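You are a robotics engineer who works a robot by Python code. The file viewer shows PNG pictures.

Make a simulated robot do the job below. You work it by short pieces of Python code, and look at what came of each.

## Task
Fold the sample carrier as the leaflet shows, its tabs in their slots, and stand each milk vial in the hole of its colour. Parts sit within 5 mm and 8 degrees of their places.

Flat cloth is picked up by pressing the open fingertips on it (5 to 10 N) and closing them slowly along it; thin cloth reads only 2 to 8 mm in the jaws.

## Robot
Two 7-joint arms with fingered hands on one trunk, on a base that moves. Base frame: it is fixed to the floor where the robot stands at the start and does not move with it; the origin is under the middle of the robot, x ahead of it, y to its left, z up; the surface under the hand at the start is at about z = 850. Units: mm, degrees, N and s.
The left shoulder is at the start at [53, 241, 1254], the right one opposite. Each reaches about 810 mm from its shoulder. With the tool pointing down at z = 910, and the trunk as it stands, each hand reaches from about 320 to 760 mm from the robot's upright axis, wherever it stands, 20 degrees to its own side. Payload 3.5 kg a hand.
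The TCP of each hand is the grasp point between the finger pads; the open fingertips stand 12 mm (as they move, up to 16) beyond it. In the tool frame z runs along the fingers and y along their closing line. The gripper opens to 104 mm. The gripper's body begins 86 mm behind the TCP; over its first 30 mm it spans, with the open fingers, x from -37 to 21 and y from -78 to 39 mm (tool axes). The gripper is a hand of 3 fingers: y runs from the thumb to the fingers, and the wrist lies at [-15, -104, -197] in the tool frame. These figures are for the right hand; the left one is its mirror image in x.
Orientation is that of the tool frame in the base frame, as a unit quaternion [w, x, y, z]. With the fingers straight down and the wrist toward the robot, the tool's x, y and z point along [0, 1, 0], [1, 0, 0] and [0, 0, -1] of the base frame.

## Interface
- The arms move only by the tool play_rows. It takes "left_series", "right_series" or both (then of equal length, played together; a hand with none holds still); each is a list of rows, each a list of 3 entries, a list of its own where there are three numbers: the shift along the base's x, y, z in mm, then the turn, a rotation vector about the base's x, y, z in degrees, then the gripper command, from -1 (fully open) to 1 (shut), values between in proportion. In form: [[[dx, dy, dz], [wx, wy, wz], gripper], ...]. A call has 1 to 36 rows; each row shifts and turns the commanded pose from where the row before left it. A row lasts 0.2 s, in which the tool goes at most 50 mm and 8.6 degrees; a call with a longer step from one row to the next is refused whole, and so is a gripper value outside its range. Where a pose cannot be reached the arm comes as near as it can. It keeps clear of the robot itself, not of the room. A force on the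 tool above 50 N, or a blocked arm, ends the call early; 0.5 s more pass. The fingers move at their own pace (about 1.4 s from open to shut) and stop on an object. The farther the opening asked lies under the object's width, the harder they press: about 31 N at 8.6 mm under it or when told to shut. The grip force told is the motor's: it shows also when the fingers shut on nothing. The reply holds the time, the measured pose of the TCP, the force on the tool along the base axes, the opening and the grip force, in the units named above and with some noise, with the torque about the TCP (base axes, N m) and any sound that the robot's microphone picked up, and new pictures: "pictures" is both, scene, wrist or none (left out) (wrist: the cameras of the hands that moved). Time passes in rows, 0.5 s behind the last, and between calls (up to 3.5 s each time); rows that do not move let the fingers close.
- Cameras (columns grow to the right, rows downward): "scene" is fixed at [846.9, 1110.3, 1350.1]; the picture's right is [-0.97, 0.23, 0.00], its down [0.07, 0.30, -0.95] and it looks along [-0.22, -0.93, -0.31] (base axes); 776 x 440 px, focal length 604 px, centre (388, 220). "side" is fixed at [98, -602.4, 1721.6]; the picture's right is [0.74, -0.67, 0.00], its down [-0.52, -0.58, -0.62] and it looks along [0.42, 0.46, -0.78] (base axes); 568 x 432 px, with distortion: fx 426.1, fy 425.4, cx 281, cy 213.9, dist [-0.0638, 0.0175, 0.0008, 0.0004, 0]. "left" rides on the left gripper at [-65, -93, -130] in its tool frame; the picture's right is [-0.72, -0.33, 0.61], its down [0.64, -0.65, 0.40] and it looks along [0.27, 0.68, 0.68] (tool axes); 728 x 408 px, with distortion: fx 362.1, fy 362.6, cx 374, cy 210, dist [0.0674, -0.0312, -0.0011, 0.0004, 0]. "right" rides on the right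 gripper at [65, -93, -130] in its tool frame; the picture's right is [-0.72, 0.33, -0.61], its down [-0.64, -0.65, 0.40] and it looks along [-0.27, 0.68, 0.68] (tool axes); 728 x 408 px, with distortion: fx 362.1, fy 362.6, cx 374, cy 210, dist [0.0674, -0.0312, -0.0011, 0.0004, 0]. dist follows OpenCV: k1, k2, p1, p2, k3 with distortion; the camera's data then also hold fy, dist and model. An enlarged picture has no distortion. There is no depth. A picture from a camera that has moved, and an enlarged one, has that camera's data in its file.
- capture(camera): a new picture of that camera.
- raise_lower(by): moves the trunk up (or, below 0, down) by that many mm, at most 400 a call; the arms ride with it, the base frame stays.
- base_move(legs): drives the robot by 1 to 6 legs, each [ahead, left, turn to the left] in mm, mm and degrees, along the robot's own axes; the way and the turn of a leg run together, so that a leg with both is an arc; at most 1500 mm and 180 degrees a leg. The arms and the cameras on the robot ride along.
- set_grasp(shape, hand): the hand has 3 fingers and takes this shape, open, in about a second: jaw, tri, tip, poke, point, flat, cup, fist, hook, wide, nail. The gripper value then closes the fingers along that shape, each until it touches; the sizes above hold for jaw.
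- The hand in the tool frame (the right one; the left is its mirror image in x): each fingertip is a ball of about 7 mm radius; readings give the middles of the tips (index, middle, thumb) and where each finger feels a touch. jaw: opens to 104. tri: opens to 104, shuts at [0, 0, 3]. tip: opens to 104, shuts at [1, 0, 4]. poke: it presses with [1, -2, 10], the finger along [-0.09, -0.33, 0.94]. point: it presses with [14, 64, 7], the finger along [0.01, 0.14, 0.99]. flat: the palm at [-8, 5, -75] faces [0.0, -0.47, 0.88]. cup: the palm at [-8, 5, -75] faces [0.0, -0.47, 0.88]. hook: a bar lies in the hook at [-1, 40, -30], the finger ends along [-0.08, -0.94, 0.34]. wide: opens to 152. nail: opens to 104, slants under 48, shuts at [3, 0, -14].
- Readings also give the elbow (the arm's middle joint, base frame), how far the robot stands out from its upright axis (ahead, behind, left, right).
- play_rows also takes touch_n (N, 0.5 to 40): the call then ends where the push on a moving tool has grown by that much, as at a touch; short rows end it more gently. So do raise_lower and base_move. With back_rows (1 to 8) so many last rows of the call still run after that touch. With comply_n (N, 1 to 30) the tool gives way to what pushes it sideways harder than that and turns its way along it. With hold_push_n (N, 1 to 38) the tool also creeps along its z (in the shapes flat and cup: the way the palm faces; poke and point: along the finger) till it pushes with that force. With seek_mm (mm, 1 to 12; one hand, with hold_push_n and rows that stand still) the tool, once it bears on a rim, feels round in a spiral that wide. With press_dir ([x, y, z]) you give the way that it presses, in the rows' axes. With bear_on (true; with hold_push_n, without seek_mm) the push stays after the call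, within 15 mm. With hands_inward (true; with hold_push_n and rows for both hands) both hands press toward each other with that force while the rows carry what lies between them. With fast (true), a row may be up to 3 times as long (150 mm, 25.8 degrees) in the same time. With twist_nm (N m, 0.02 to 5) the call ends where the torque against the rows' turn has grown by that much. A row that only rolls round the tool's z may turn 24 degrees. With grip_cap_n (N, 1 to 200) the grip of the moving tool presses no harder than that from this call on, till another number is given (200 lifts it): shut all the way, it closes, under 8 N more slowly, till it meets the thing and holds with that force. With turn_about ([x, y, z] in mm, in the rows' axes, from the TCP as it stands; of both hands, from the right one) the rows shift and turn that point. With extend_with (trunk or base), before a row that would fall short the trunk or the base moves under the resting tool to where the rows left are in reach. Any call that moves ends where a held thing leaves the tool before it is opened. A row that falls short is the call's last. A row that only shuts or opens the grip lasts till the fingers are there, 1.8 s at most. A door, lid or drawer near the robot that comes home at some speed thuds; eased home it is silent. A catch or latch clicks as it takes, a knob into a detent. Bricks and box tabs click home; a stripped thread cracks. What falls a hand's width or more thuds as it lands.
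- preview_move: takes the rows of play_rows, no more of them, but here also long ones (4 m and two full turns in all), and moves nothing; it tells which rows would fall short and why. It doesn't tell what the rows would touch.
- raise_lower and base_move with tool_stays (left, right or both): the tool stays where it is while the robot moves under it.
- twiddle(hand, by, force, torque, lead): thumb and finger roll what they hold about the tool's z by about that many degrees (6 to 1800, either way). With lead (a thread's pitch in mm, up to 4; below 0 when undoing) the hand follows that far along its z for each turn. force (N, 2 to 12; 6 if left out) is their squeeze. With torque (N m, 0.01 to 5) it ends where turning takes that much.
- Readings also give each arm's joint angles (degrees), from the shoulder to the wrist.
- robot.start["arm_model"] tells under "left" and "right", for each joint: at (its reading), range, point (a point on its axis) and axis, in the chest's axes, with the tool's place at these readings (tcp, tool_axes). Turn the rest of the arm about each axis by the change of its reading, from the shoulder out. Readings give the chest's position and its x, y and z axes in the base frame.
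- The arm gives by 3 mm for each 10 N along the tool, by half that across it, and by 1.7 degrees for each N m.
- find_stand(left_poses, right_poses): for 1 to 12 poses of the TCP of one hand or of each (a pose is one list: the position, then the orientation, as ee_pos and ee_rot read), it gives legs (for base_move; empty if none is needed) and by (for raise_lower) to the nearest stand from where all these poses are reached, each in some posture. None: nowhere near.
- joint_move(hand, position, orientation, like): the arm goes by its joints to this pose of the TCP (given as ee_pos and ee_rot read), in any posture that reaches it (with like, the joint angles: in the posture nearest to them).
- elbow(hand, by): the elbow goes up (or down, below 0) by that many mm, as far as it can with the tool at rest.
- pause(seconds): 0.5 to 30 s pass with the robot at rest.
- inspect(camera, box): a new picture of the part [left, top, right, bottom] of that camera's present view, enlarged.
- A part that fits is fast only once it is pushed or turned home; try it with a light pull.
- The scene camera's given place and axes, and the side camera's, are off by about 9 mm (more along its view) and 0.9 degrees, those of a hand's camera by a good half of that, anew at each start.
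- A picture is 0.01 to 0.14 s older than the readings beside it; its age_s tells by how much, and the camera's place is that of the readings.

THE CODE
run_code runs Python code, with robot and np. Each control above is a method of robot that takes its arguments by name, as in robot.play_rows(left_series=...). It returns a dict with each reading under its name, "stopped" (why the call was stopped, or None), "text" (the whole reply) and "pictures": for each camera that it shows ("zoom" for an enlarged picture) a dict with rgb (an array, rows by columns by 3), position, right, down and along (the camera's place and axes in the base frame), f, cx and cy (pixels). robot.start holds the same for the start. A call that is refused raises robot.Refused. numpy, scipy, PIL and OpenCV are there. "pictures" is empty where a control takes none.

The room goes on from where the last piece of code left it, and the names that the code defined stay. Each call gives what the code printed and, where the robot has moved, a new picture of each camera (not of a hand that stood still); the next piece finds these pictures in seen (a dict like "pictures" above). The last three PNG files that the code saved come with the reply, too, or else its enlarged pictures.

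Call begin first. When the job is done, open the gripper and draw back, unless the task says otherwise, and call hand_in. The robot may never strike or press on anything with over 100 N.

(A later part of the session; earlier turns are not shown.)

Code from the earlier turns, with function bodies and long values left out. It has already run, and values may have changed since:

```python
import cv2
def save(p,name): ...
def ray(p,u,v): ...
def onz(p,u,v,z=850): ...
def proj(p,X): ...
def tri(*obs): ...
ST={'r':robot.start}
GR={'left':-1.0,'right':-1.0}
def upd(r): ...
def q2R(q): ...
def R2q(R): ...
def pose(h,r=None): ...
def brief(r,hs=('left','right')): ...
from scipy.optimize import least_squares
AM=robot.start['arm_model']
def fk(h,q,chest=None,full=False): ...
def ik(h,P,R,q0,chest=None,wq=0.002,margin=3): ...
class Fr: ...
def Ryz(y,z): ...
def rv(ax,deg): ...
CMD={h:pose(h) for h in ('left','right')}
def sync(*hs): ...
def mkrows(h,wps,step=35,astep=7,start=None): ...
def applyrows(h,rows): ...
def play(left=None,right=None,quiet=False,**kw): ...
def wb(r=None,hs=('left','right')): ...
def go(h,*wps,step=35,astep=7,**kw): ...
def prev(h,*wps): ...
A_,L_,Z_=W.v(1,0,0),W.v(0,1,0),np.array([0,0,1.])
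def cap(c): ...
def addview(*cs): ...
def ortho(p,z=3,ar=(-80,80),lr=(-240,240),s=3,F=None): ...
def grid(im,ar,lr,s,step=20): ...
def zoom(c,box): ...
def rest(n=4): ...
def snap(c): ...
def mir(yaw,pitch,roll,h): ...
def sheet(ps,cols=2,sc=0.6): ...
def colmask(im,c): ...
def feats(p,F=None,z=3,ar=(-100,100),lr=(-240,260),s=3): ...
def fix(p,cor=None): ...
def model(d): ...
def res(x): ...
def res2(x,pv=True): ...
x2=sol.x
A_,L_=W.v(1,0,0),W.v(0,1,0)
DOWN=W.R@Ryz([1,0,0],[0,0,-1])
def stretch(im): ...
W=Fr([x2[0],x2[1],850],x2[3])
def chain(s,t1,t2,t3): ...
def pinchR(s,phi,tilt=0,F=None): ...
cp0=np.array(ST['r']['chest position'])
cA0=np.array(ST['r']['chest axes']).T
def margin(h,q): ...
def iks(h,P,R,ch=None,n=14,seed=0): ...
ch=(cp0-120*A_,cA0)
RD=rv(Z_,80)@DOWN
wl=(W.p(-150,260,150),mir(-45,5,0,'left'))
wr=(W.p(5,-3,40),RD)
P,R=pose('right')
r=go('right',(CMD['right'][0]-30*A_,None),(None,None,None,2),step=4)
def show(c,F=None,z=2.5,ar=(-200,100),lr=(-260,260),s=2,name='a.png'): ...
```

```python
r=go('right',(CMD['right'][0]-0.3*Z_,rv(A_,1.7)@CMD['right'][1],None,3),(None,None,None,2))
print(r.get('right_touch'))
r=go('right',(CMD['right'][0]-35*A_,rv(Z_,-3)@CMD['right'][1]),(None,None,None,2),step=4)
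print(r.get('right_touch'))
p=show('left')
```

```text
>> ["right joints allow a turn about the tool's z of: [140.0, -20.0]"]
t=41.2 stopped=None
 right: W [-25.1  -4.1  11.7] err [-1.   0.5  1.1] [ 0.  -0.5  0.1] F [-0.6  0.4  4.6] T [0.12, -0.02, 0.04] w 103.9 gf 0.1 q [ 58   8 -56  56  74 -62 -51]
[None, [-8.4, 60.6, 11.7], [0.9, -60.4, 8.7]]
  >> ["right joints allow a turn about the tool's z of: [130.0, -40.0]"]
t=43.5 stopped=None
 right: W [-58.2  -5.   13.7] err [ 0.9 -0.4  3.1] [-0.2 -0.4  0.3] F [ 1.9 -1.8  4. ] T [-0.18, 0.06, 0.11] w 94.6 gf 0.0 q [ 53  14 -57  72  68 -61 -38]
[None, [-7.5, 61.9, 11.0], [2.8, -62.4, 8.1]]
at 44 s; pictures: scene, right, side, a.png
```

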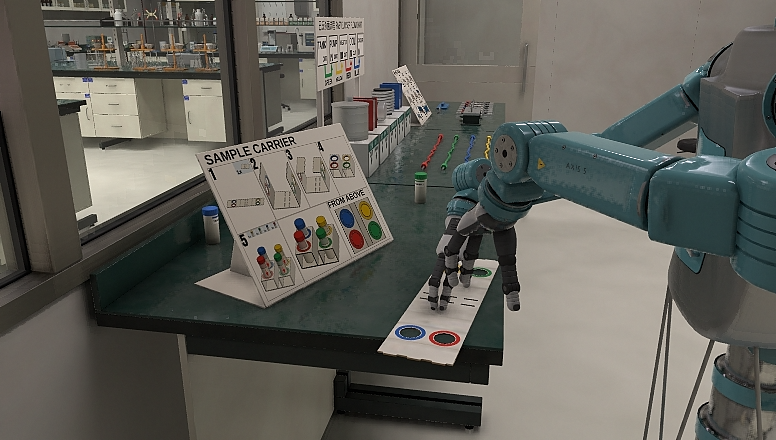

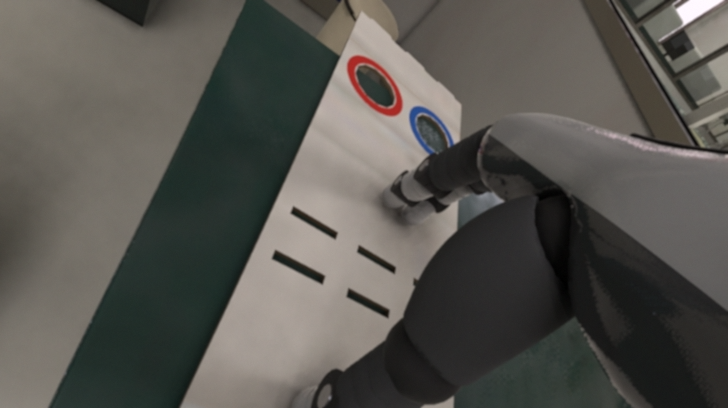

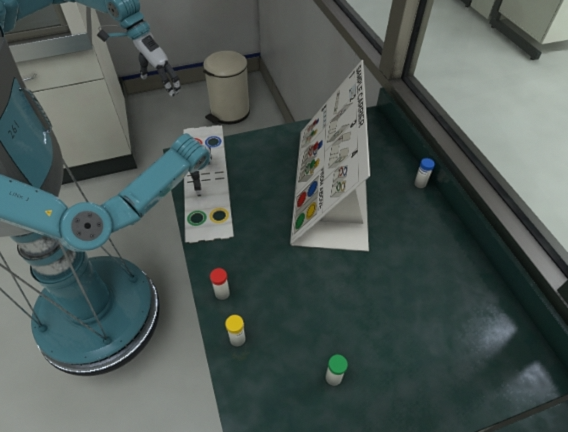

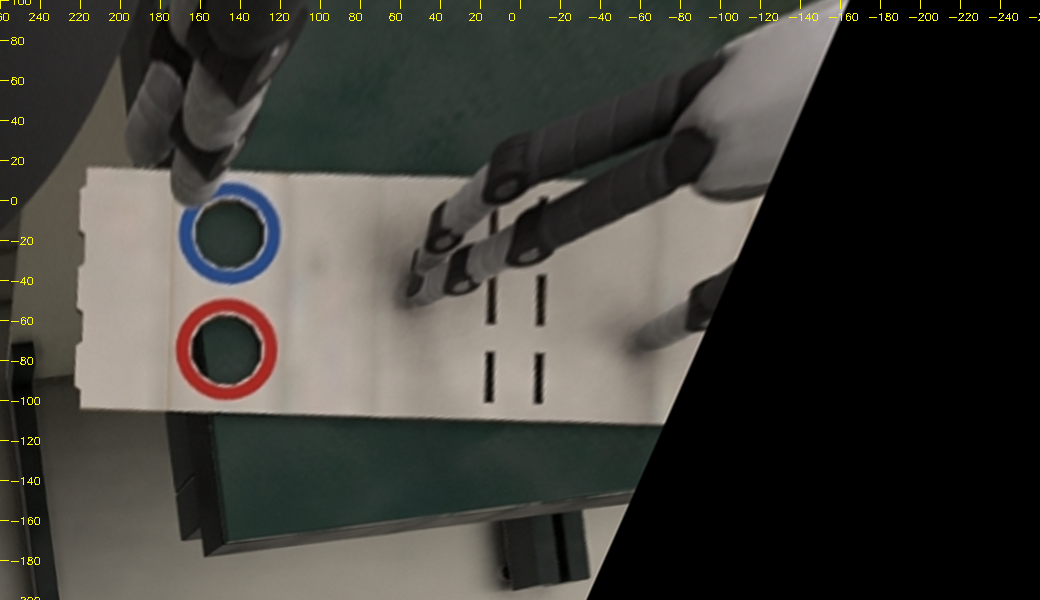

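```python
r=go('right',(CMD['right'][0]-40*A_,rv(Z_,1.5)@CMD['right'][1]),(None,None,None,2),step=4)
print(r.get('right_touch'),r['right_fingertips'])
r=go('right',(CMD['right'][0]+20*Z_,None),step=5)
p=show('left')
```

```text
>> ["right joints allow a turn about the tool's z of: [120.0, -70.0]"]
t=48.6 stopped=None
 right: W [-98.   -5.1  13.9] err [ 1.1 -0.5  3.3] [-0.5 -0.3 -0.2] F [0.7 0.7 3.4] T [-0.12, 0.03, 0.03] w 93.1 gf 0.0 q [ 49  18 -58  84  64 -62 -31]
[None, [-6.8, 61.8, 12.6], [4.0, -60.2, 8.9]] [[5.8, 57.8, 3.0], [-10.6, 59.6, 3.8], [0.3, -54.5, 2.2]]
  >> ["right joints allow a turn about the tool's z of: [130.0, -70.0]"]
t=50.0 stopped=None
 right: W [-97.8  -5.2  30.6] err [ 1.3 -0.7 -0. ] [-0.1 -0.3 -0.1] F [ 0.1 -0.8  0.7] T [0.0, 0.01, -0.01] w 102.1 gf 0.0 q [ 50  19 -58  86  65 -63 -30]
at 50 s; pictures: scene, right, side, a.png
```

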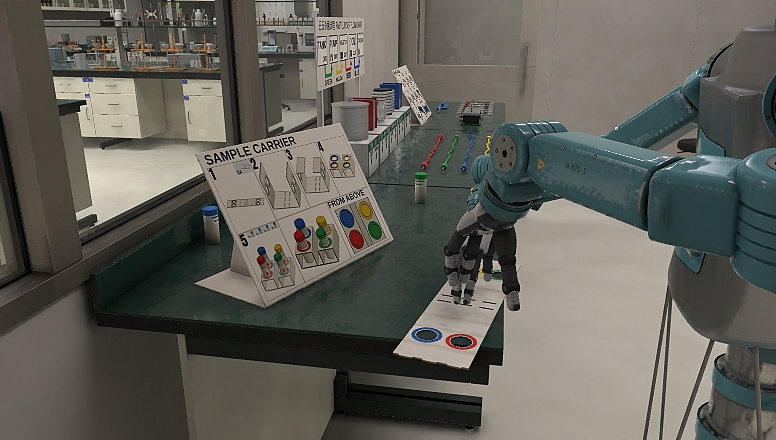

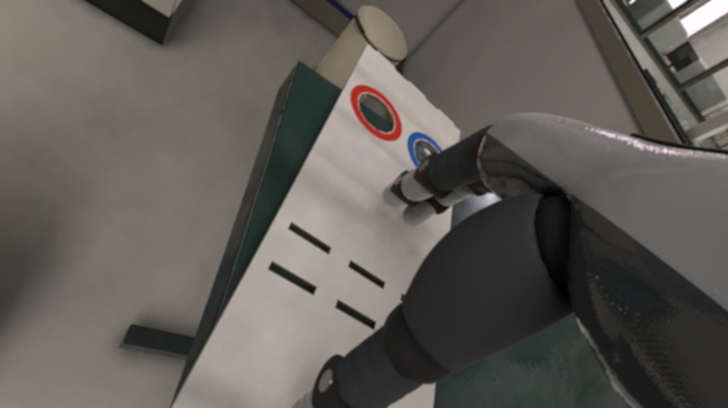

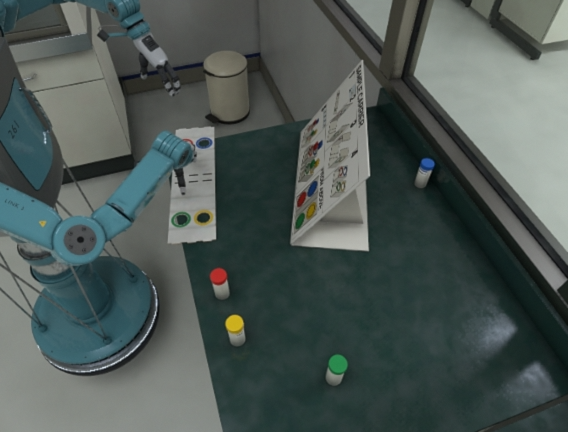

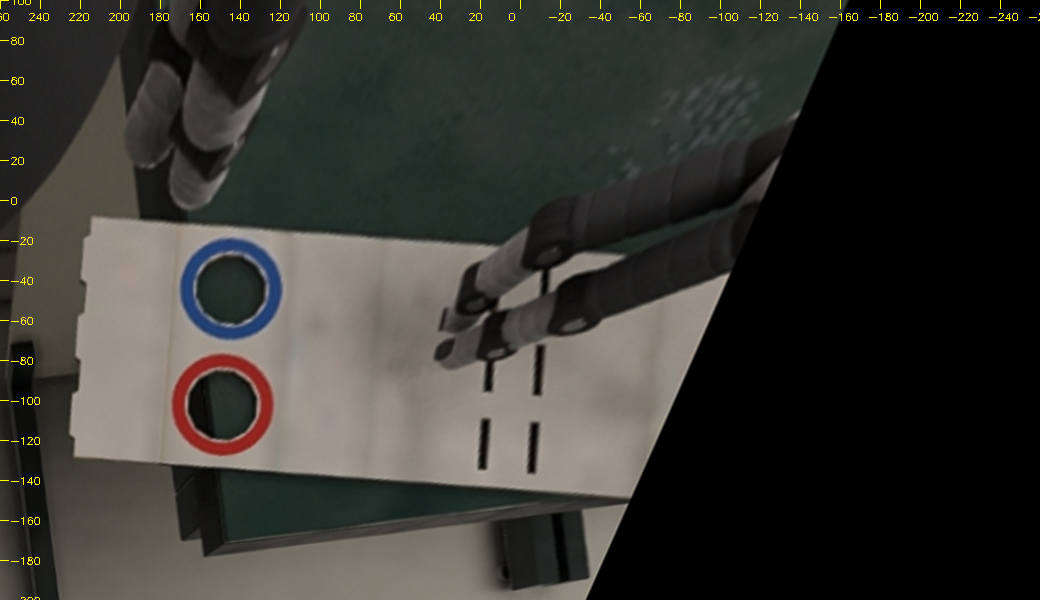

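```python
go('right',(CMD['right'][0]+90*Z_,None),(W.p(-150,-200,160),mir(-30,5,0,'right')))
C=Fr(W.p(-84,4,0),W.hd-4.3)
def drive_to(P,hd):
    x,y,h0=ST['r']['robot x, y, heading']
    if abs(hd-h0)>1.0:
        upd(robot.base_move(legs=[[0,0,float(hd-h0)]])); x,y,h0=ST['r']['robot x, y, heading']
    fw=np.array([np.cos(np.radians(h0)),np.sin(np.radians(h0))]); lf=np.array([-fw[1],fw[0]]); d=np.array(P[:2])-[x,y]
    r=upd(robot.base_move(legs=[[float(d@fw),float(d@lf),0]])); sync(); print(r['robot x, y, heading'],r['stopped']); return r
drive_to(C.p(-660,0,0),C.hd)
W1=W; W=C; A_,L_=W.v(1,0,0),W.v(0,1,0); DOWN=W.R@Ryz([1,0,0],[0,0,-1])
play(left=mkrows('left',[(W.p(-100,190,170),mir(-25,12,0,'left'))]),right=mkrows('right',[(W.p(-100,-190,170),mir(-25,12,0,'right'))]))
DIM=x2[4:8]
def locate(ps,F,z=2.5,keys=None):
    ps=[fix(p) for p in ps]; fs=[feats(p,F,z) for p in ps]; m=model(DIM)
    def f(x):
        G=Fr([x[0],x[1],850],x[2]); return np.concatenate([proj(p,G.p(*m[k],z))[0]-uv for p,ff in zip(ps,fs) for k,(uv,_) in ff.items() if keys is None or k[0] in keys])
    s=least_squares(f,[F.o[0],F.o[1],F.hd]); G=Fr([s.x[0],s.x[1],850],s.x[2])
    print('n',[len(ff) for ff in fs],'rms',round(np.sqrt(np.mean(s.fun**2)),2),'shift',F.inv(G.o),'turn',round(G.hd-F.hd,2)); return G
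robot.pause(seconds=0.5)
pl,pr=cap('left'),cap('right')
locate([pl],W); locate([pr],W); G=locate([pl,pr],W)
def setW(G):
    global W,A_,L_,DOWN
    W=G; A_,L_=W.v(1,0,0),W.v(0,1,0); DOWN=W.R@Ryz([1,0,0],[0,0,-1])
setW(G)
save(np.vstack([grid(ortho(fix(p),0,(-130,70),(-260,260),2),(-130,70),(-260,260),2) for p in (pl,pr)]),'a.png')
```

```text
>> ["right joints allow a turn about the tool's z of: [120.0, -210.0]"]
t=52.5 stopped=None
 right: W [-150.8 -199.5  159.6] err [-0.8  0.5 -0.4] [-0.   0.1  0.3] F [-0.5  0.5 -0.1] T [-0.02, 0.02, -0.07] w 102.1 gf 0.0 q [ 46  53 -41 130  56 -84  30]
[-61.9, 550.7, -35.9] None
  >> ["left joints allow a turn about the tool's z of: [70.0, -130.0]", "right joints allow a turn about the tool's z of: [130.0, -70.0]"]
t=57.5 stopped=None
 left: W [-99.7 193.  168.8] err [ 0.3  3.  -1.2] [-0.2 -0.  -0.2] F [-0.9  1.1 -0.5] T [0.0, -0.04, 0.01] w 103.5 gf 0.1 q [ 76  39 -66  89  66 -78  20]
 right: W [ -99.4 -188.2  169.3] err [ 0.6  1.8 -0.7] [ 0.1 -0.1  0.3] F [ 1.1  0.3 -0.9] T [-0.02, -0.01, 0.01] w 102.1 gf 0.1 q [ 65  32 -47  89  55 -89  15]
n [8] rms 0.07 shift [ 2.2 -1.7  0. ] turn 0.17
n [8] rms 0.08 shift [ 1.1 -1.   0. ] turn 0.13
n [8, 8] rms 0.41 shift [ 1.5 -1.2  0. ] turn -0.03
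at 58 s; pictures: scene, right, left, side, a.png
```

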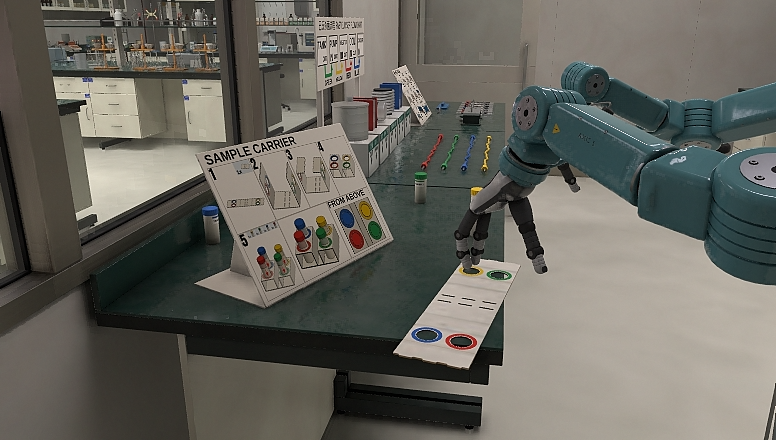

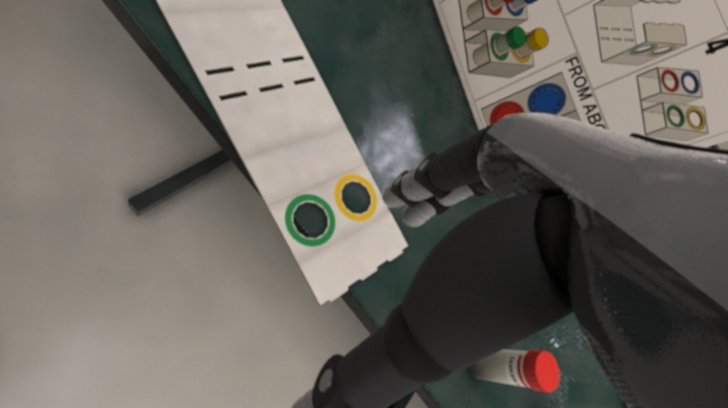

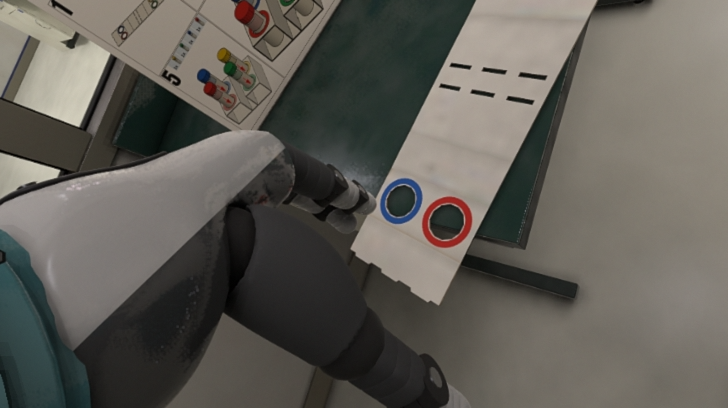

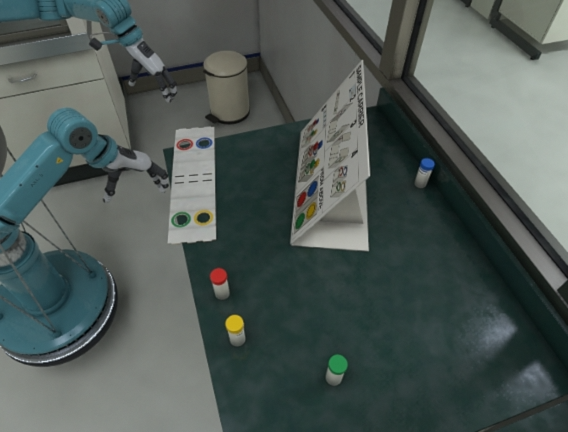

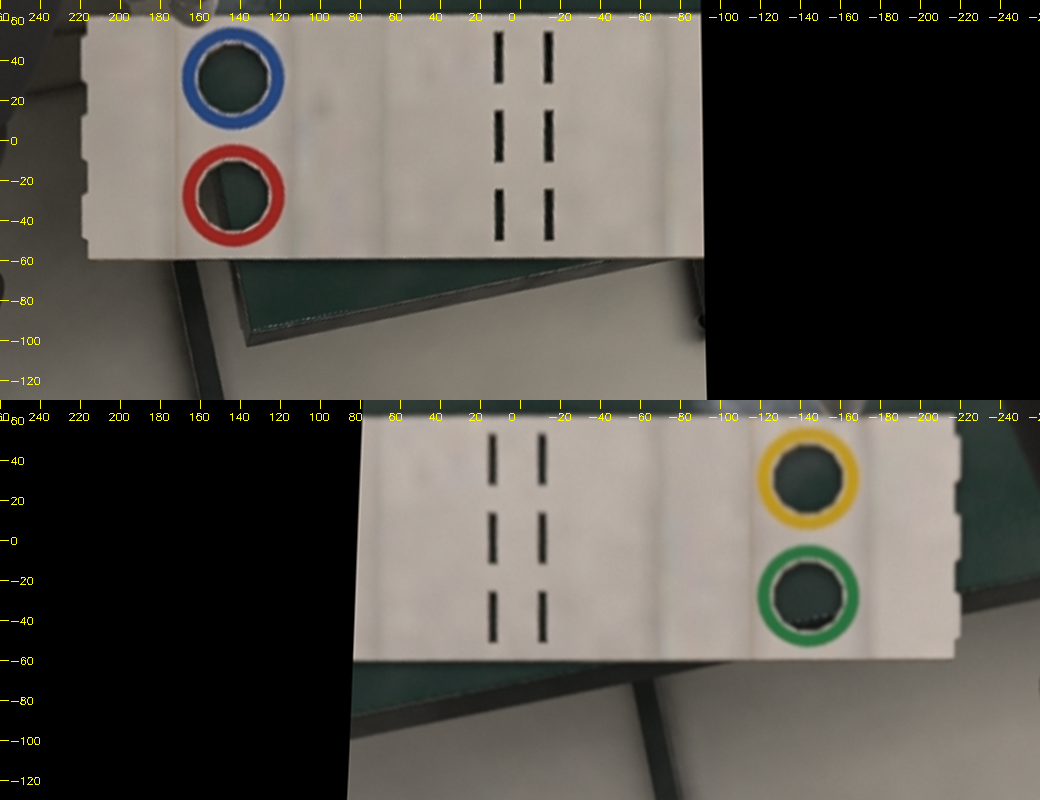

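```python
print('vials',[W.inv(v).round() for v in ([309,-181,940],[269,-289,940],[362,-477,940],[926,-269,940])],'leaflet',[W.inv(v).round() for v in ([819,98,850],[517,-184,850],[927,-5,1121],[622,-291,1125])])
w1=(W.p(-110,-90,130),pinchR(-1,100,45)); w2=(W.p(-70,-10,100),pinchR(-1,90,0))
t=prev('right',w1,w2)
if 'every row is in reach' in t: go('right',w1,w2)
class TF:
    def __init__(s,P,R): s.o=P; s.R=R
def handview(h,c,name=None,x=0):
    P,R=pose(h); F=TF(P,np.stack([R[:,2],R[:,1],-R[:,0]],1))
    p=fix(cap(c)); im=grid(ortho(p,-x,(-150,30),(-110,90),2.5,F),(-150,30),(-110,90),2.5)
    return im
```

```text
vials [array([  76., -374.,   90.]), array([ 106., -485.,   90.]), array([ 292., -583.,   90.]), array([628., -85.,  90.])] leaflet [array([326., 150.,   0.]), array([ 246., -255.,    0.]), array([474., 130., 271.]), array([ 394., -280.,  275.])]
right preview: every row is in reach
right fingertips at the last pose, as now bent (base frame): [[441.0, 244.0, 944.0], [443.0, 244.0, 961.0], [371.0, 149.0, 950.0]]
  >> ["right joints allow a turn about the tool's z of: [30.0, -180.0]"]
t=62.6 stopped=None
 right: W [-69.   -9.5 100.2] err [1.  0.5 0.2] [ 0.  -0.1  0.2] F [0.4 0.2 1. ] T [-0.02, -0.0, 0.0] w 102.1 gf 0.1 q [ 24  13 -42  86 -28  -4 -39]
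at 63 s; pictures: scene, right, side
```

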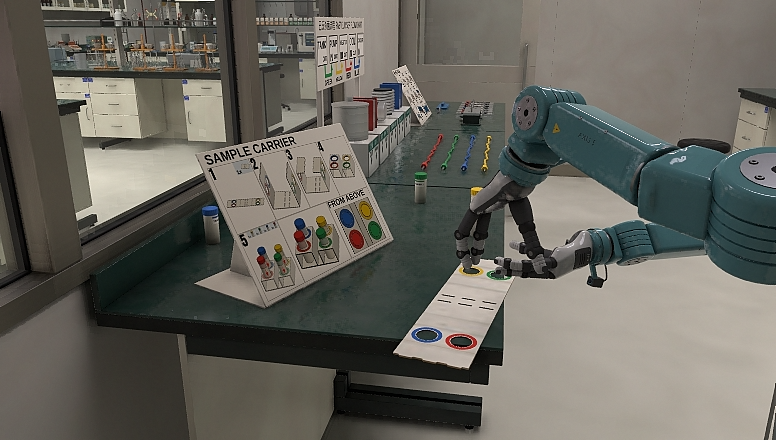

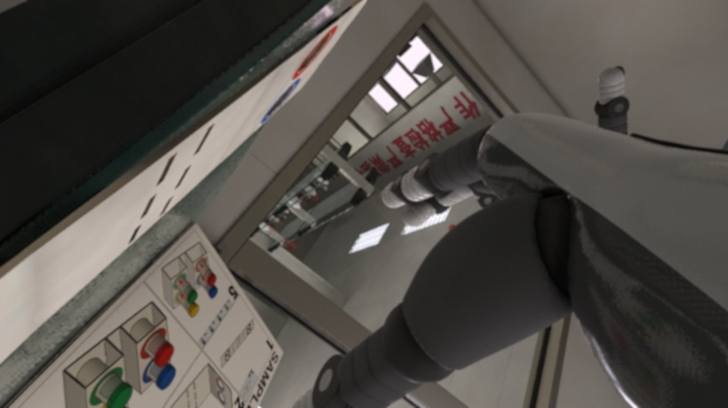

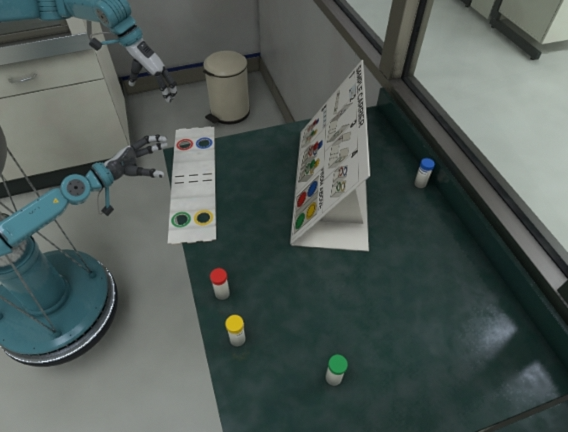

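```python
go('left',(W.p(-120,120,230),mir(-25,15,0,'left')))
def grip(h,g,n=1,**kw):
    return play(**{h:[[[0,0,0],[0,0,0],float(g)]]*n},**kw)
def shape(h,s):
    r=upd(robot.set_grasp(shape=s,hand=h)); GR[h]=-1.0; return r
ims=[]
def lab(im,t): cv2.putText(im,t,(200,440),0,0.7,(0,255,255),2); return im
ims.append(lab(handview('right','left'),'jaw open'))
r=grip('right',0.5,2,quiet=True); print(r['right_fingertips'],r['right_gripper_width']); ims.append(lab(handview('right','left'),'jaw 0.5'))
r=grip('right',1,2,quiet=True); print(r['right_fingertips'],r['right_gripper_width']); ims.append(lab(handview('right','left'),'jaw shut'))
for s in ('poke','point'):
    r=shape('right',s); robot.pause(seconds=0.5); print(s,r['right_fingertips']); ims.append(lab(handview('right','left'),s))
r=grip('right',1,2,quiet=True); print(r['right_fingertips'],r['right_gripper_width']); ims.append(lab(handview('right','left'),'point shut'))
save(sheet(ims,3,1),'a.png')
```

```text
>> ["left joints allow a turn about the tool's z of: [80.0, -110.0]"]
t=63.6 stopped=None
 left: W [-119.9  121.3  229.6] err [ 0.1  1.3 -0.4] [ 0.1  0.  -0.2] F [-1.2 -0.2 -0.5] T [0.06, 0.0, 0.0] w 103.5 gf 0.2 q [ 85  29 -67  88  69 -89  30]
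  >> ["right joints allow a turn about the tool's z of: [30.0, -180.0]"]
[[6.1, 18.9, 3.8], [-11.8, 19.7, 4.2], [-0.1, -20.5, 2.8]] 26.2
  >> ["right joints allow a turn about the tool's z of: [30.0, -180.0]"]
[[7.6, 4.9, 3.7], [-10.4, 1.2, 3.3], [-0.5, -0.1, 1.3]] 0.1
poke [[2.0, -0.1, 3.0], [-9.6, -2.1, -43.5], [14.4, 2.6, -36.2]]
point [[14.4, 67.0, -1.4], [-10.5, -7.6, -51.8], [18.9, 32.8, -28.6]]
  >> ["right joints allow a turn about the tool's z of: [30.0, -180.0]"]
[[14.1, 62.9, 0.7], [-9.9, -7.0, -56.9], [17.3, 29.9, -26.8]] 0.1
at 73 s; pictures: scene, right, left, side, a.png
```

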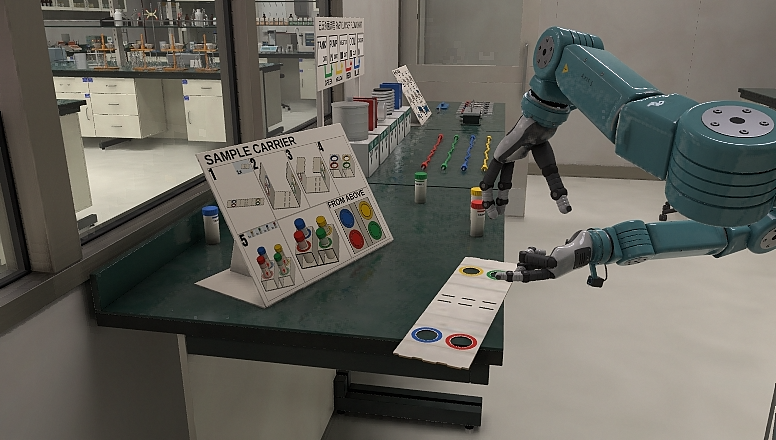

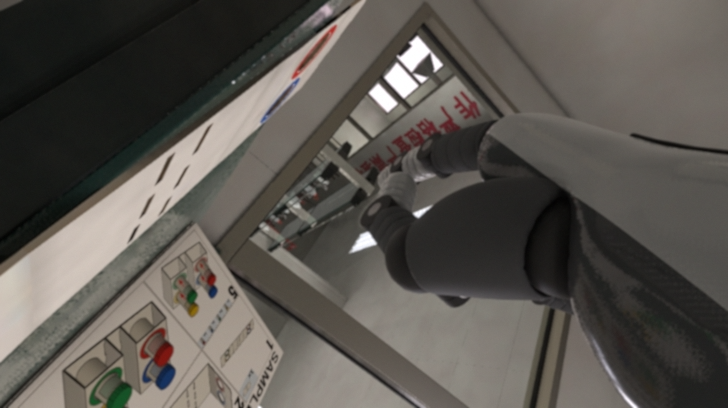

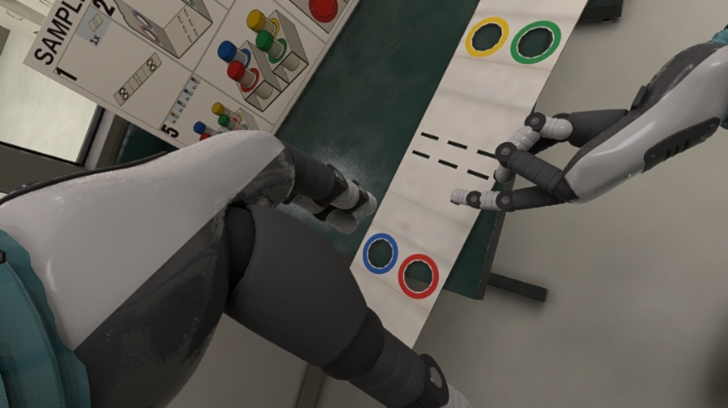

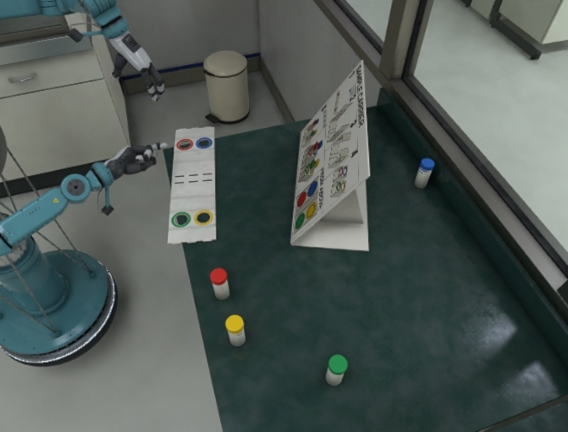

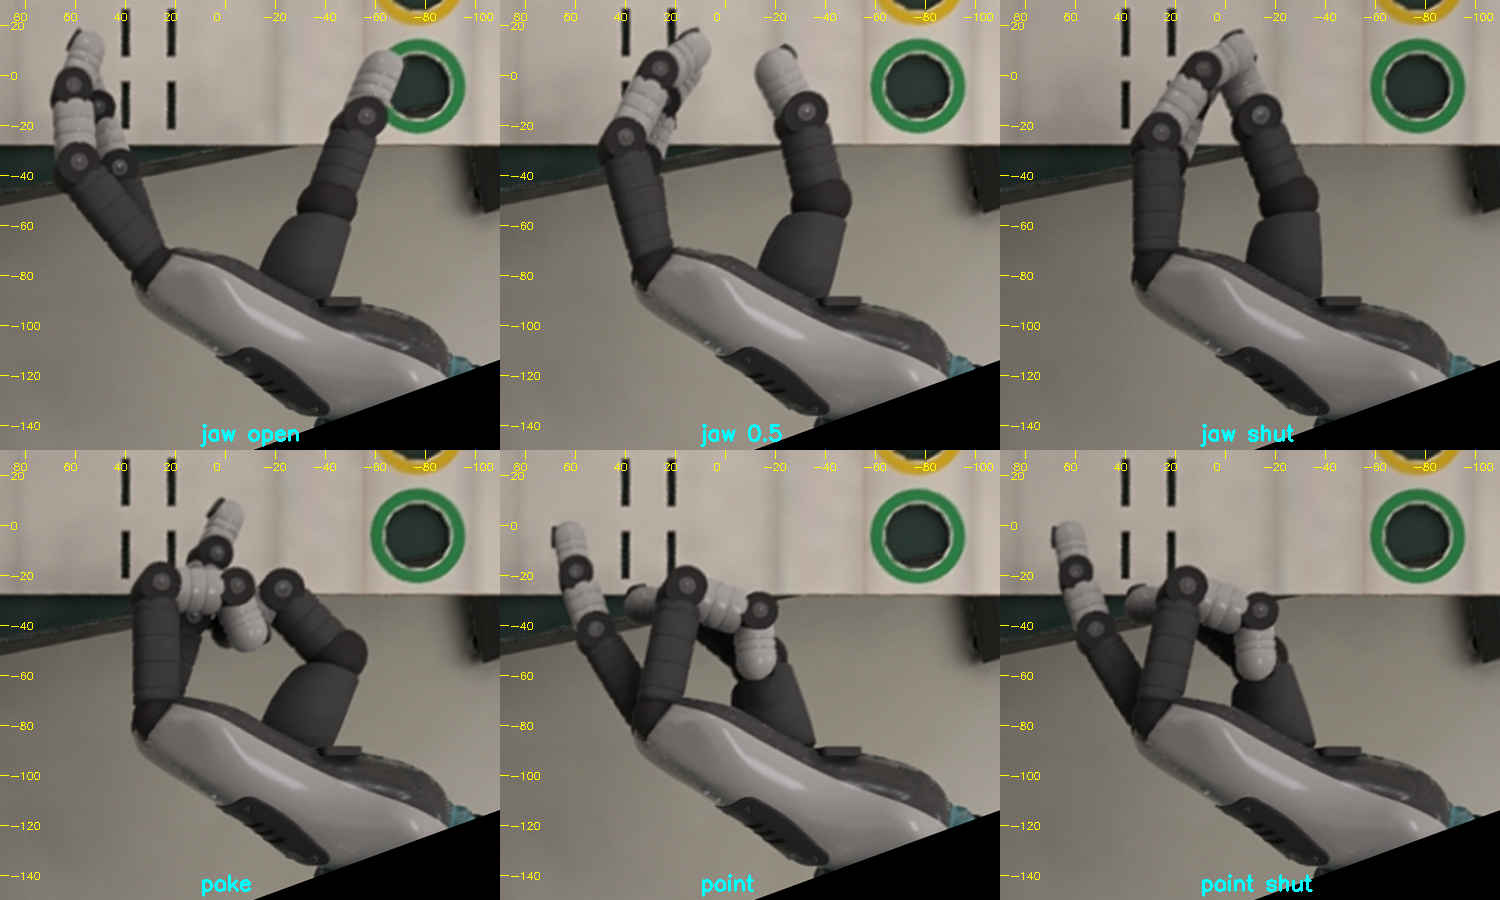

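```python
SG={'left':1,'right':-1}
def tipoff(h,shape_):
    t={'poke':np.array([2,0,3.]),'point':np.array([14.3,66.5,-0.5])}[shape_].copy()
    if h=='left': t[0]*=-1
    return t
def at(h,shape_,X,R): return (np.array(X)-R@tipoff(h,shape_),R)
def tipW(h,i=0):
    P,R=pose(h); return W.inv(P+R@np.array(ST['r'][h+'_fingertips'][i]))
shape('right','poke'); shape('left','point')
RH=mir(-55,-19,0,'right')
wr=at('right','poke',W.p(0,-20,40),RH)
RP=pinchR(1,90)
wl=[(W.p(-130,260,170),pinchR(1,100,45)),at('left','point',W.p(-110,200,60),RP),at('left','point',W.p(-110,200,-20),RP)]
t1=prev('right',(W.p(-60,-40,110),RH),wr); t2=prev('left',*wl)
if 'every row is in reach' in t1 and 'every row is in reach' in t2:
    go('left',*wl); go('right',(W.p(-60,-40,110),RH),wr)
print(tipW('left'),tipW('right'))
```

```text
right preview: every row is in reach
right fingertips at the last pose, as now bent (base frame): [[455.0, 150.0, 890.0], [440.0, 133.0, 936.0], [438.0, 149.0, 930.0]]
left preview: every row is in reach
left fingertips at the last pose, as now bent (base frame): [[496.0, 395.0, 830.0], [498.0, 484.0, 854.0], [493.0, 435.0, 826.0]]
  >> ["left joints allow a turn about the tool's z of: [230.0, -60.0]"]
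t=80.8 stopped=None
 left: W [-108.9  266.5   -5.2] err [0.6 0.  0.5] [-0.2 -0.   0.1] F [0.1 0.2 0.8] T [0.0, -0.02, 0.0] w 96.1 gf 0.0 q [ 19  40 -44  68  12  37 -62]
  >> ["right joints allow a turn about the tool's z of: [0.0, 0.0]"]
t=84.6 stopped=None
 right: W [  2.1 -22.   42. ] err [ 1.  -0.1 -0.8] [-0.1  0.1  0. ] F [ 0.1 -0.7 -0.8] T [0.03, 0.03, 0.03] w 0.1 gf 0.1 q [ 62   5 -47  34  86 -41 -59]
[-108.9  203.2  -18.4] [  1.  -19.6  39.5]
at 85 s; pictures: scene, right, left, side
```

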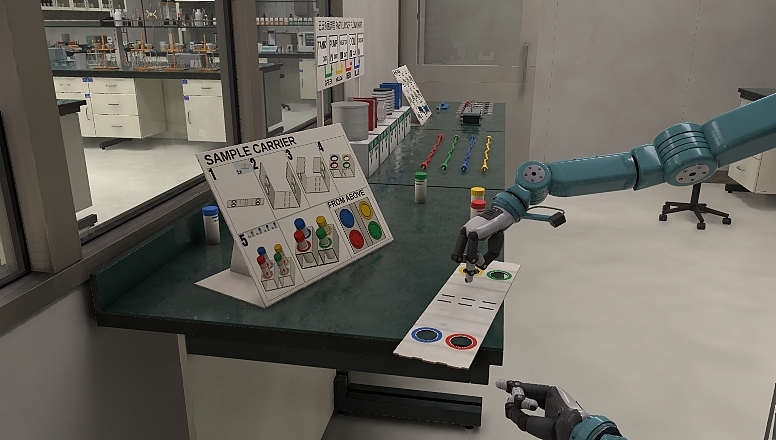

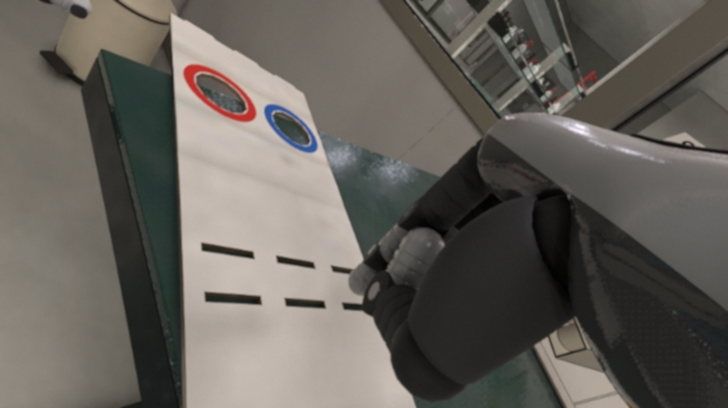

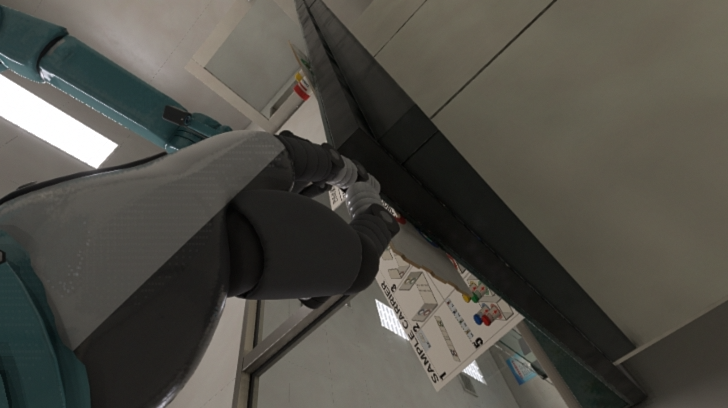

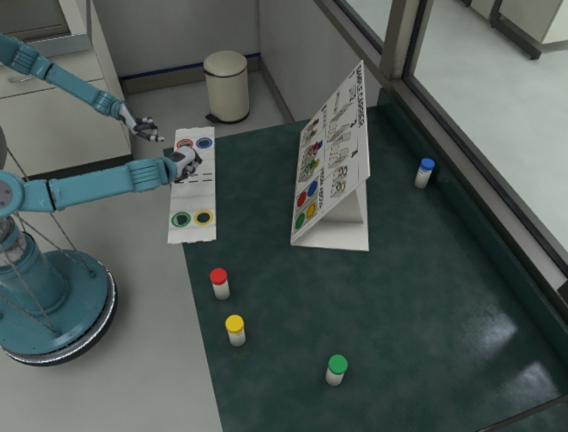

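```python
def press(h,N,far=25):
    r=go(h,(CMD[h][0]-far*Z_,None),step=2.5,touch_n=2.5,quiet=True)
    print('touch at',tipW(h),r.get(h+'_touch'))
    for i in range(4):
        r=go(h,(None,None,None,3),quiet=True); f=r[h+'_force'][2]
        if abs(f-N)<1.5: break
        go(h,(CMD[h][0]-np.clip((N-f)*0.3,-4,4)*Z_,None,None,2),quiet=True)
    wb(r,[h]); print(tipW(h),r[h+'_fingertips'],r.get(h+'_touch'))
go('right',at('right','poke',W.p(-10,-25,22),RH),step=10)
press('right',10)
def arcpt(s,th,rho,a=-45,off=-8.5):
    t=np.radians(th); return W.p(a,s*(70+rho*np.cos(t)-off*np.sin(t)),1.5+rho*np.sin(t)+off*np.cos(t))
go('left',at('left','point',W.p(-45,192,-18),RP),step=12)
for th in (0,10,20,30):
    r=go('left',at('left','point',arcpt(1,th,122),RP),(None,None,None,4),step=5,quiet=True)
    print(th,tipW('left'),W.iv(r['left_force']),W.iv(r['right_force']),r.get('left_touch'),r['stopped'])
```

```text
>> ["right joints allow a turn about the tool's z of: [0.0, 0.0]"]
t=85.6 stopped=None
 right: W [ -8.4 -27.6  25. ] err [ 0.6 -0.6  0.2] [-0.2 -0.1 -0.1] F [ 1.2  0.2 -0.4] T [-0.0, 0.02, -0.03] w 0.1 gf 0.1 q [ 59   6 -47  38  86 -40 -59]
  >> ["right joints allow a turn about the tool's z of: [0.0, 0.0]", "stopped in row 8 (right hand): the force on the tool changed by as much as was asked; the commanded pose now lies on the row's line, as far along as the tool got"]
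touch at [-10.8 -26.1  10.3] [[4.3, 1.0, 10.5], None, None]
  >> ["right joints allow a turn about the tool's z of: [0.0, 0.0]"]
  >> ["right joints allow a turn about the tool's z of: [0.0, 0.0]"]
  >> ["right joints allow a turn about the tool's z of: [0.0, 0.0]"]
  >> ["right joints allow a turn about the tool's z of: [0.0, 0.0]"]
  >> ["right joints allow a turn about the tool's z of: [0.0, 0.0]"]
  >> ["right joints allow a turn about the tool's z of: [0.0, 0.0]"]
  >> ["right joints allow a turn about the tool's z of: [0.0, 0.0]"]
  >> ["right joints allow a turn about the tool's z of: [0.0, 0.0]"]
t=93.1 stopped=None
 right: W [ -8.  -27.8  12.6] err [0.9 0.4 6.7] [ 0.1 -0.1  0.1] F [-1.2  0.6  5.6] T [0.01, 0.01, 0.03] w 0.1 gf 0.0 q [ 59   4 -45  32  88 -40 -66]
[ -7.3 -25.6   8.4] [[1.9, 1.0, 3.2], [-9.5, -3.9, -47.4], [5.6, -3.0, -41.2]] [[4.3, 3.8, 11.6], None, None]
  >> ["left joints allow a turn about the tool's z of: [190.0, -20.0]"]
t=95.9 stopped=None
 left: W [-44.9 259.4  -2.5] err [-0.4  0.9  1.2] [-0.2 -0.   0.1] F [-0.5  0.9 -0.6] T [-0.02, 0.02, 0.03] w 96.1 gf 0.0 q [ 32  32 -50  51   8  40 -55]
  >> ["left joints allow a turn about the tool's z of: [200.0, -30.0]"]
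0 [-44.1 196.6  -5.6] [ 0.4  0.5 -0.5] [2. 2. 7.] None None
  >> ["left joints allow a turn about the tool's z of: [210.0, -50.0]"]
10 [-43.9 197.   14.6] [-0.3  0.4 -0.1] [-0.8  0.3  9.5] [[-5.4, 61.0, -17.5], None, None] None
  >> ["left joints allow a turn about the tool's z of: [240.0, -70.0]"]
20 [-43.5 191.5  36.9] [-0.2 -0.5 -0.4] [-1.4 -0.6 10.9] [[-6.4, 63.2, -16.5], None, None] None
  >> ["left joints allow a turn about the tool's z of: [240.0, -190.0]"]
30 [-43.1 183.7  54.9] [ 0.2  0.  -0.8] [-1.5 -1.3  8.7] [[-9.4, 67.3, -0.7], None, None] None
at 104 s; pictures: scene, right, left, side
```

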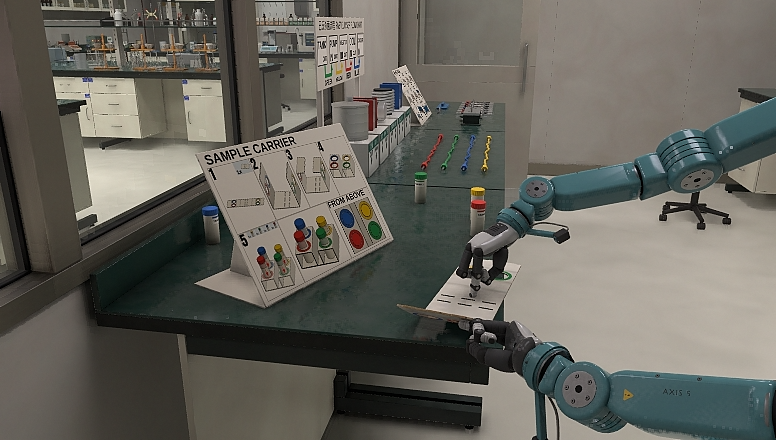

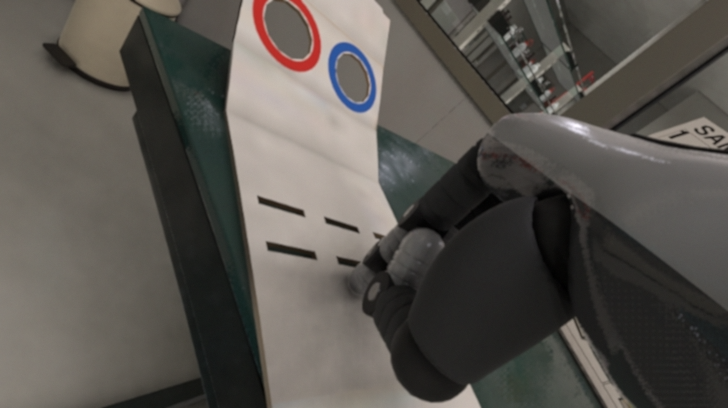

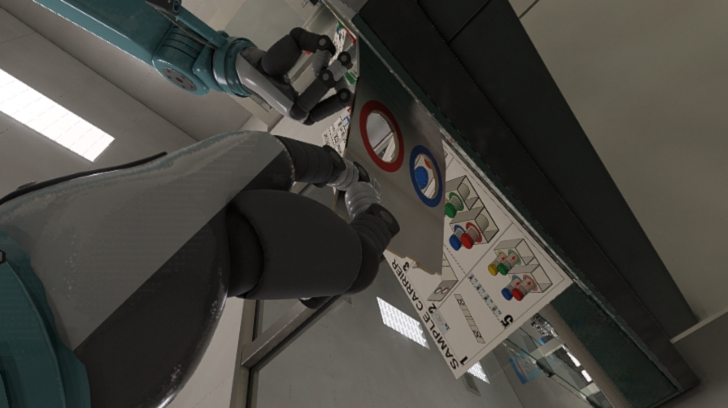

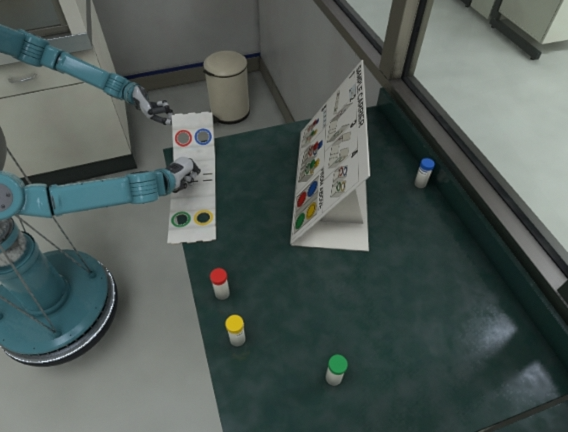

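```python
def play(left=None,right=None,quiet=False,**kw):
    ser={h:list(s) for h,s in (('left',left),('right',right)) if s}
    n=max(len(s) for s in ser.values())
    for h,s in ser.items(): s+= [[[0,0,0],[0,0,0],s[-1][2]]]*(n-len(s))
    for i in range(0,n,36):
        r=upd(robot.play_rows(**{h+'_series':s[i:i+36] for h,s in ser.items()},**kw))
        for h,s in ser.items(): applyrows(h,s[i:i+36])
        ex=[l for l in r['text'].split('\n') if not l.startswith(('t:','left_','right_','trunk travel','robot x','stands out','chest ','left joints allow','right joints allow'))]
        if ex: print('  >>',ex)
        if r['stopped']:
            sync(*ser); break
    if not quiet: wb(r,ser.keys())
    return r
for th in (45,60,75,90):
    r=go('left',at('left','point',arcpt(1,th-7.5,122),RP),at('left','point',arcpt(1,th,122),RP),(None,None,None,5),step=6,quiet=True)
    print(th,tipW('left'),W.iv(r['left_force']),W.iv(r['right_force']),r.get('left_touch'),r['stopped'])
HW=59.7; TH=1.25
def wire(ang,F=None,sides=(1,-1),faces=(1,-1)):
    """polylines of the carrier; ang={1:(t1,t2,t3),-1:(...)}"""
    F=F or W; out=[]
    def P(a,lz): return F.p(a,lz[0],lz[1])
    out.append(('base',np.array([P(-HW,(-70,2.5)),P(-HW,(70,2.5)),P(HW,(70,2.5)),P(HW,(-70,2.5)),P(-HW,(-70,2.5))])))
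    for s in (1,-1):
        for k in (-1,0,1):
            out.append(('slot',np.array([P(k*39.05+da,(s*12.3+dl,2.5)) for da,dl in ((-13,-2.35),(-13,2.35),(13,2.35),(13,-2.35),(-13,-2.35))])))
    for s in sides:
        c,d=chain(s,*ang[s]); sh=c[2]+42.8*d[2]
        for a in (-HW,HW): out.append(('edge',np.array([P(a,q) for q in (c[0],c[1],c[2],sh)])))
        for q in c[1:3]: out.append(('crease',np.array([P(-HW,q),P(HW,q)])))
        pl=[P(-HW,sh)]
        for k in (-1,0,1): pl+=[P(k*39.05-12,sh),P(k*39.05-10,c[3]),P(k*39.05+10,c[3]),P(k*39.05+12,sh)]
        out.append(('end',np.array(pl+[P(HW,sh)])))
        m=c[1]+28.9*d[1]; t=np.linspace(0,2*np.pi,25)
        for a in (-29.05,29.05): out.append(('ring',np.array([P(a+24.8*np.cos(u),m+24.8*np.sin(u)*d[1]) for u in t])))
    return out
def overlay(p,ang,F=None,sides=(1,-1),col=(0,255,255)):
    p=fix(p); im=p['rgb'].copy()
    for k,pl in wire(ang,F,sides):
        pts=np.vstack([np.linspace(a,b,6) for a,b in zip(pl[:-1],pl[1:])])
        if ((pts-p['position'])@p['along']).min()<20: continue
        cv2.polylines(im,[np.round((proj(p,pts)-0.5)*8).astype(np.int32)],False,col,1,cv2.LINE_AA,3)
    return im
def zoomon(c,pts,m=12):
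    p=fix(cap(c)); uv=proj(p,pts); H,Wd=p['rgb'].shape[:2]
    lo=np.clip(uv.min(0)-m,0,[Wd-20,H-20]); hi=np.clip(uv.max(0)+m,lo+20,[Wd,H])
    return zoom(c,[lo[0],lo[1],hi[0],hi[1]])
ANG={1:(90,0,0),-1:(0,0,0)}
box=lambda l0,l1,z1:np.array([W.p(a,l,z) for a in(-60,60) for l in (l0,l1) for z in (0,z1)])
save(overlay(zoomon('side',box(-80,120,150)),ANG),'a.png')
```

```text
45 [-42.9 167.2  81.6] [-0.6  0.2 -0.1] [-3.2 -1.9 11.2] [[-10.6, 68.5, -1.7], None, None] None
60 [-44.  142.5 105.3] [0.6 0.8 0.1] [-1.5 -1.1 10.9] [[-9.9, 69.9, -2.7], None, None] None
75 [-45.3 117.  120. ] [0.5 1.5 1. ] [-2.5  1.   9.7] [[-9.6, 67.5, -1.5], None, None] None
90 [-43.7  82.7 125.8] [-0.3  0.  -0.4] [-2.5 -3.4  9.9] [[-10.1, 69.6, 5.4], None, None] None
at 115 s; pictures: scene, left, side, a.png
```

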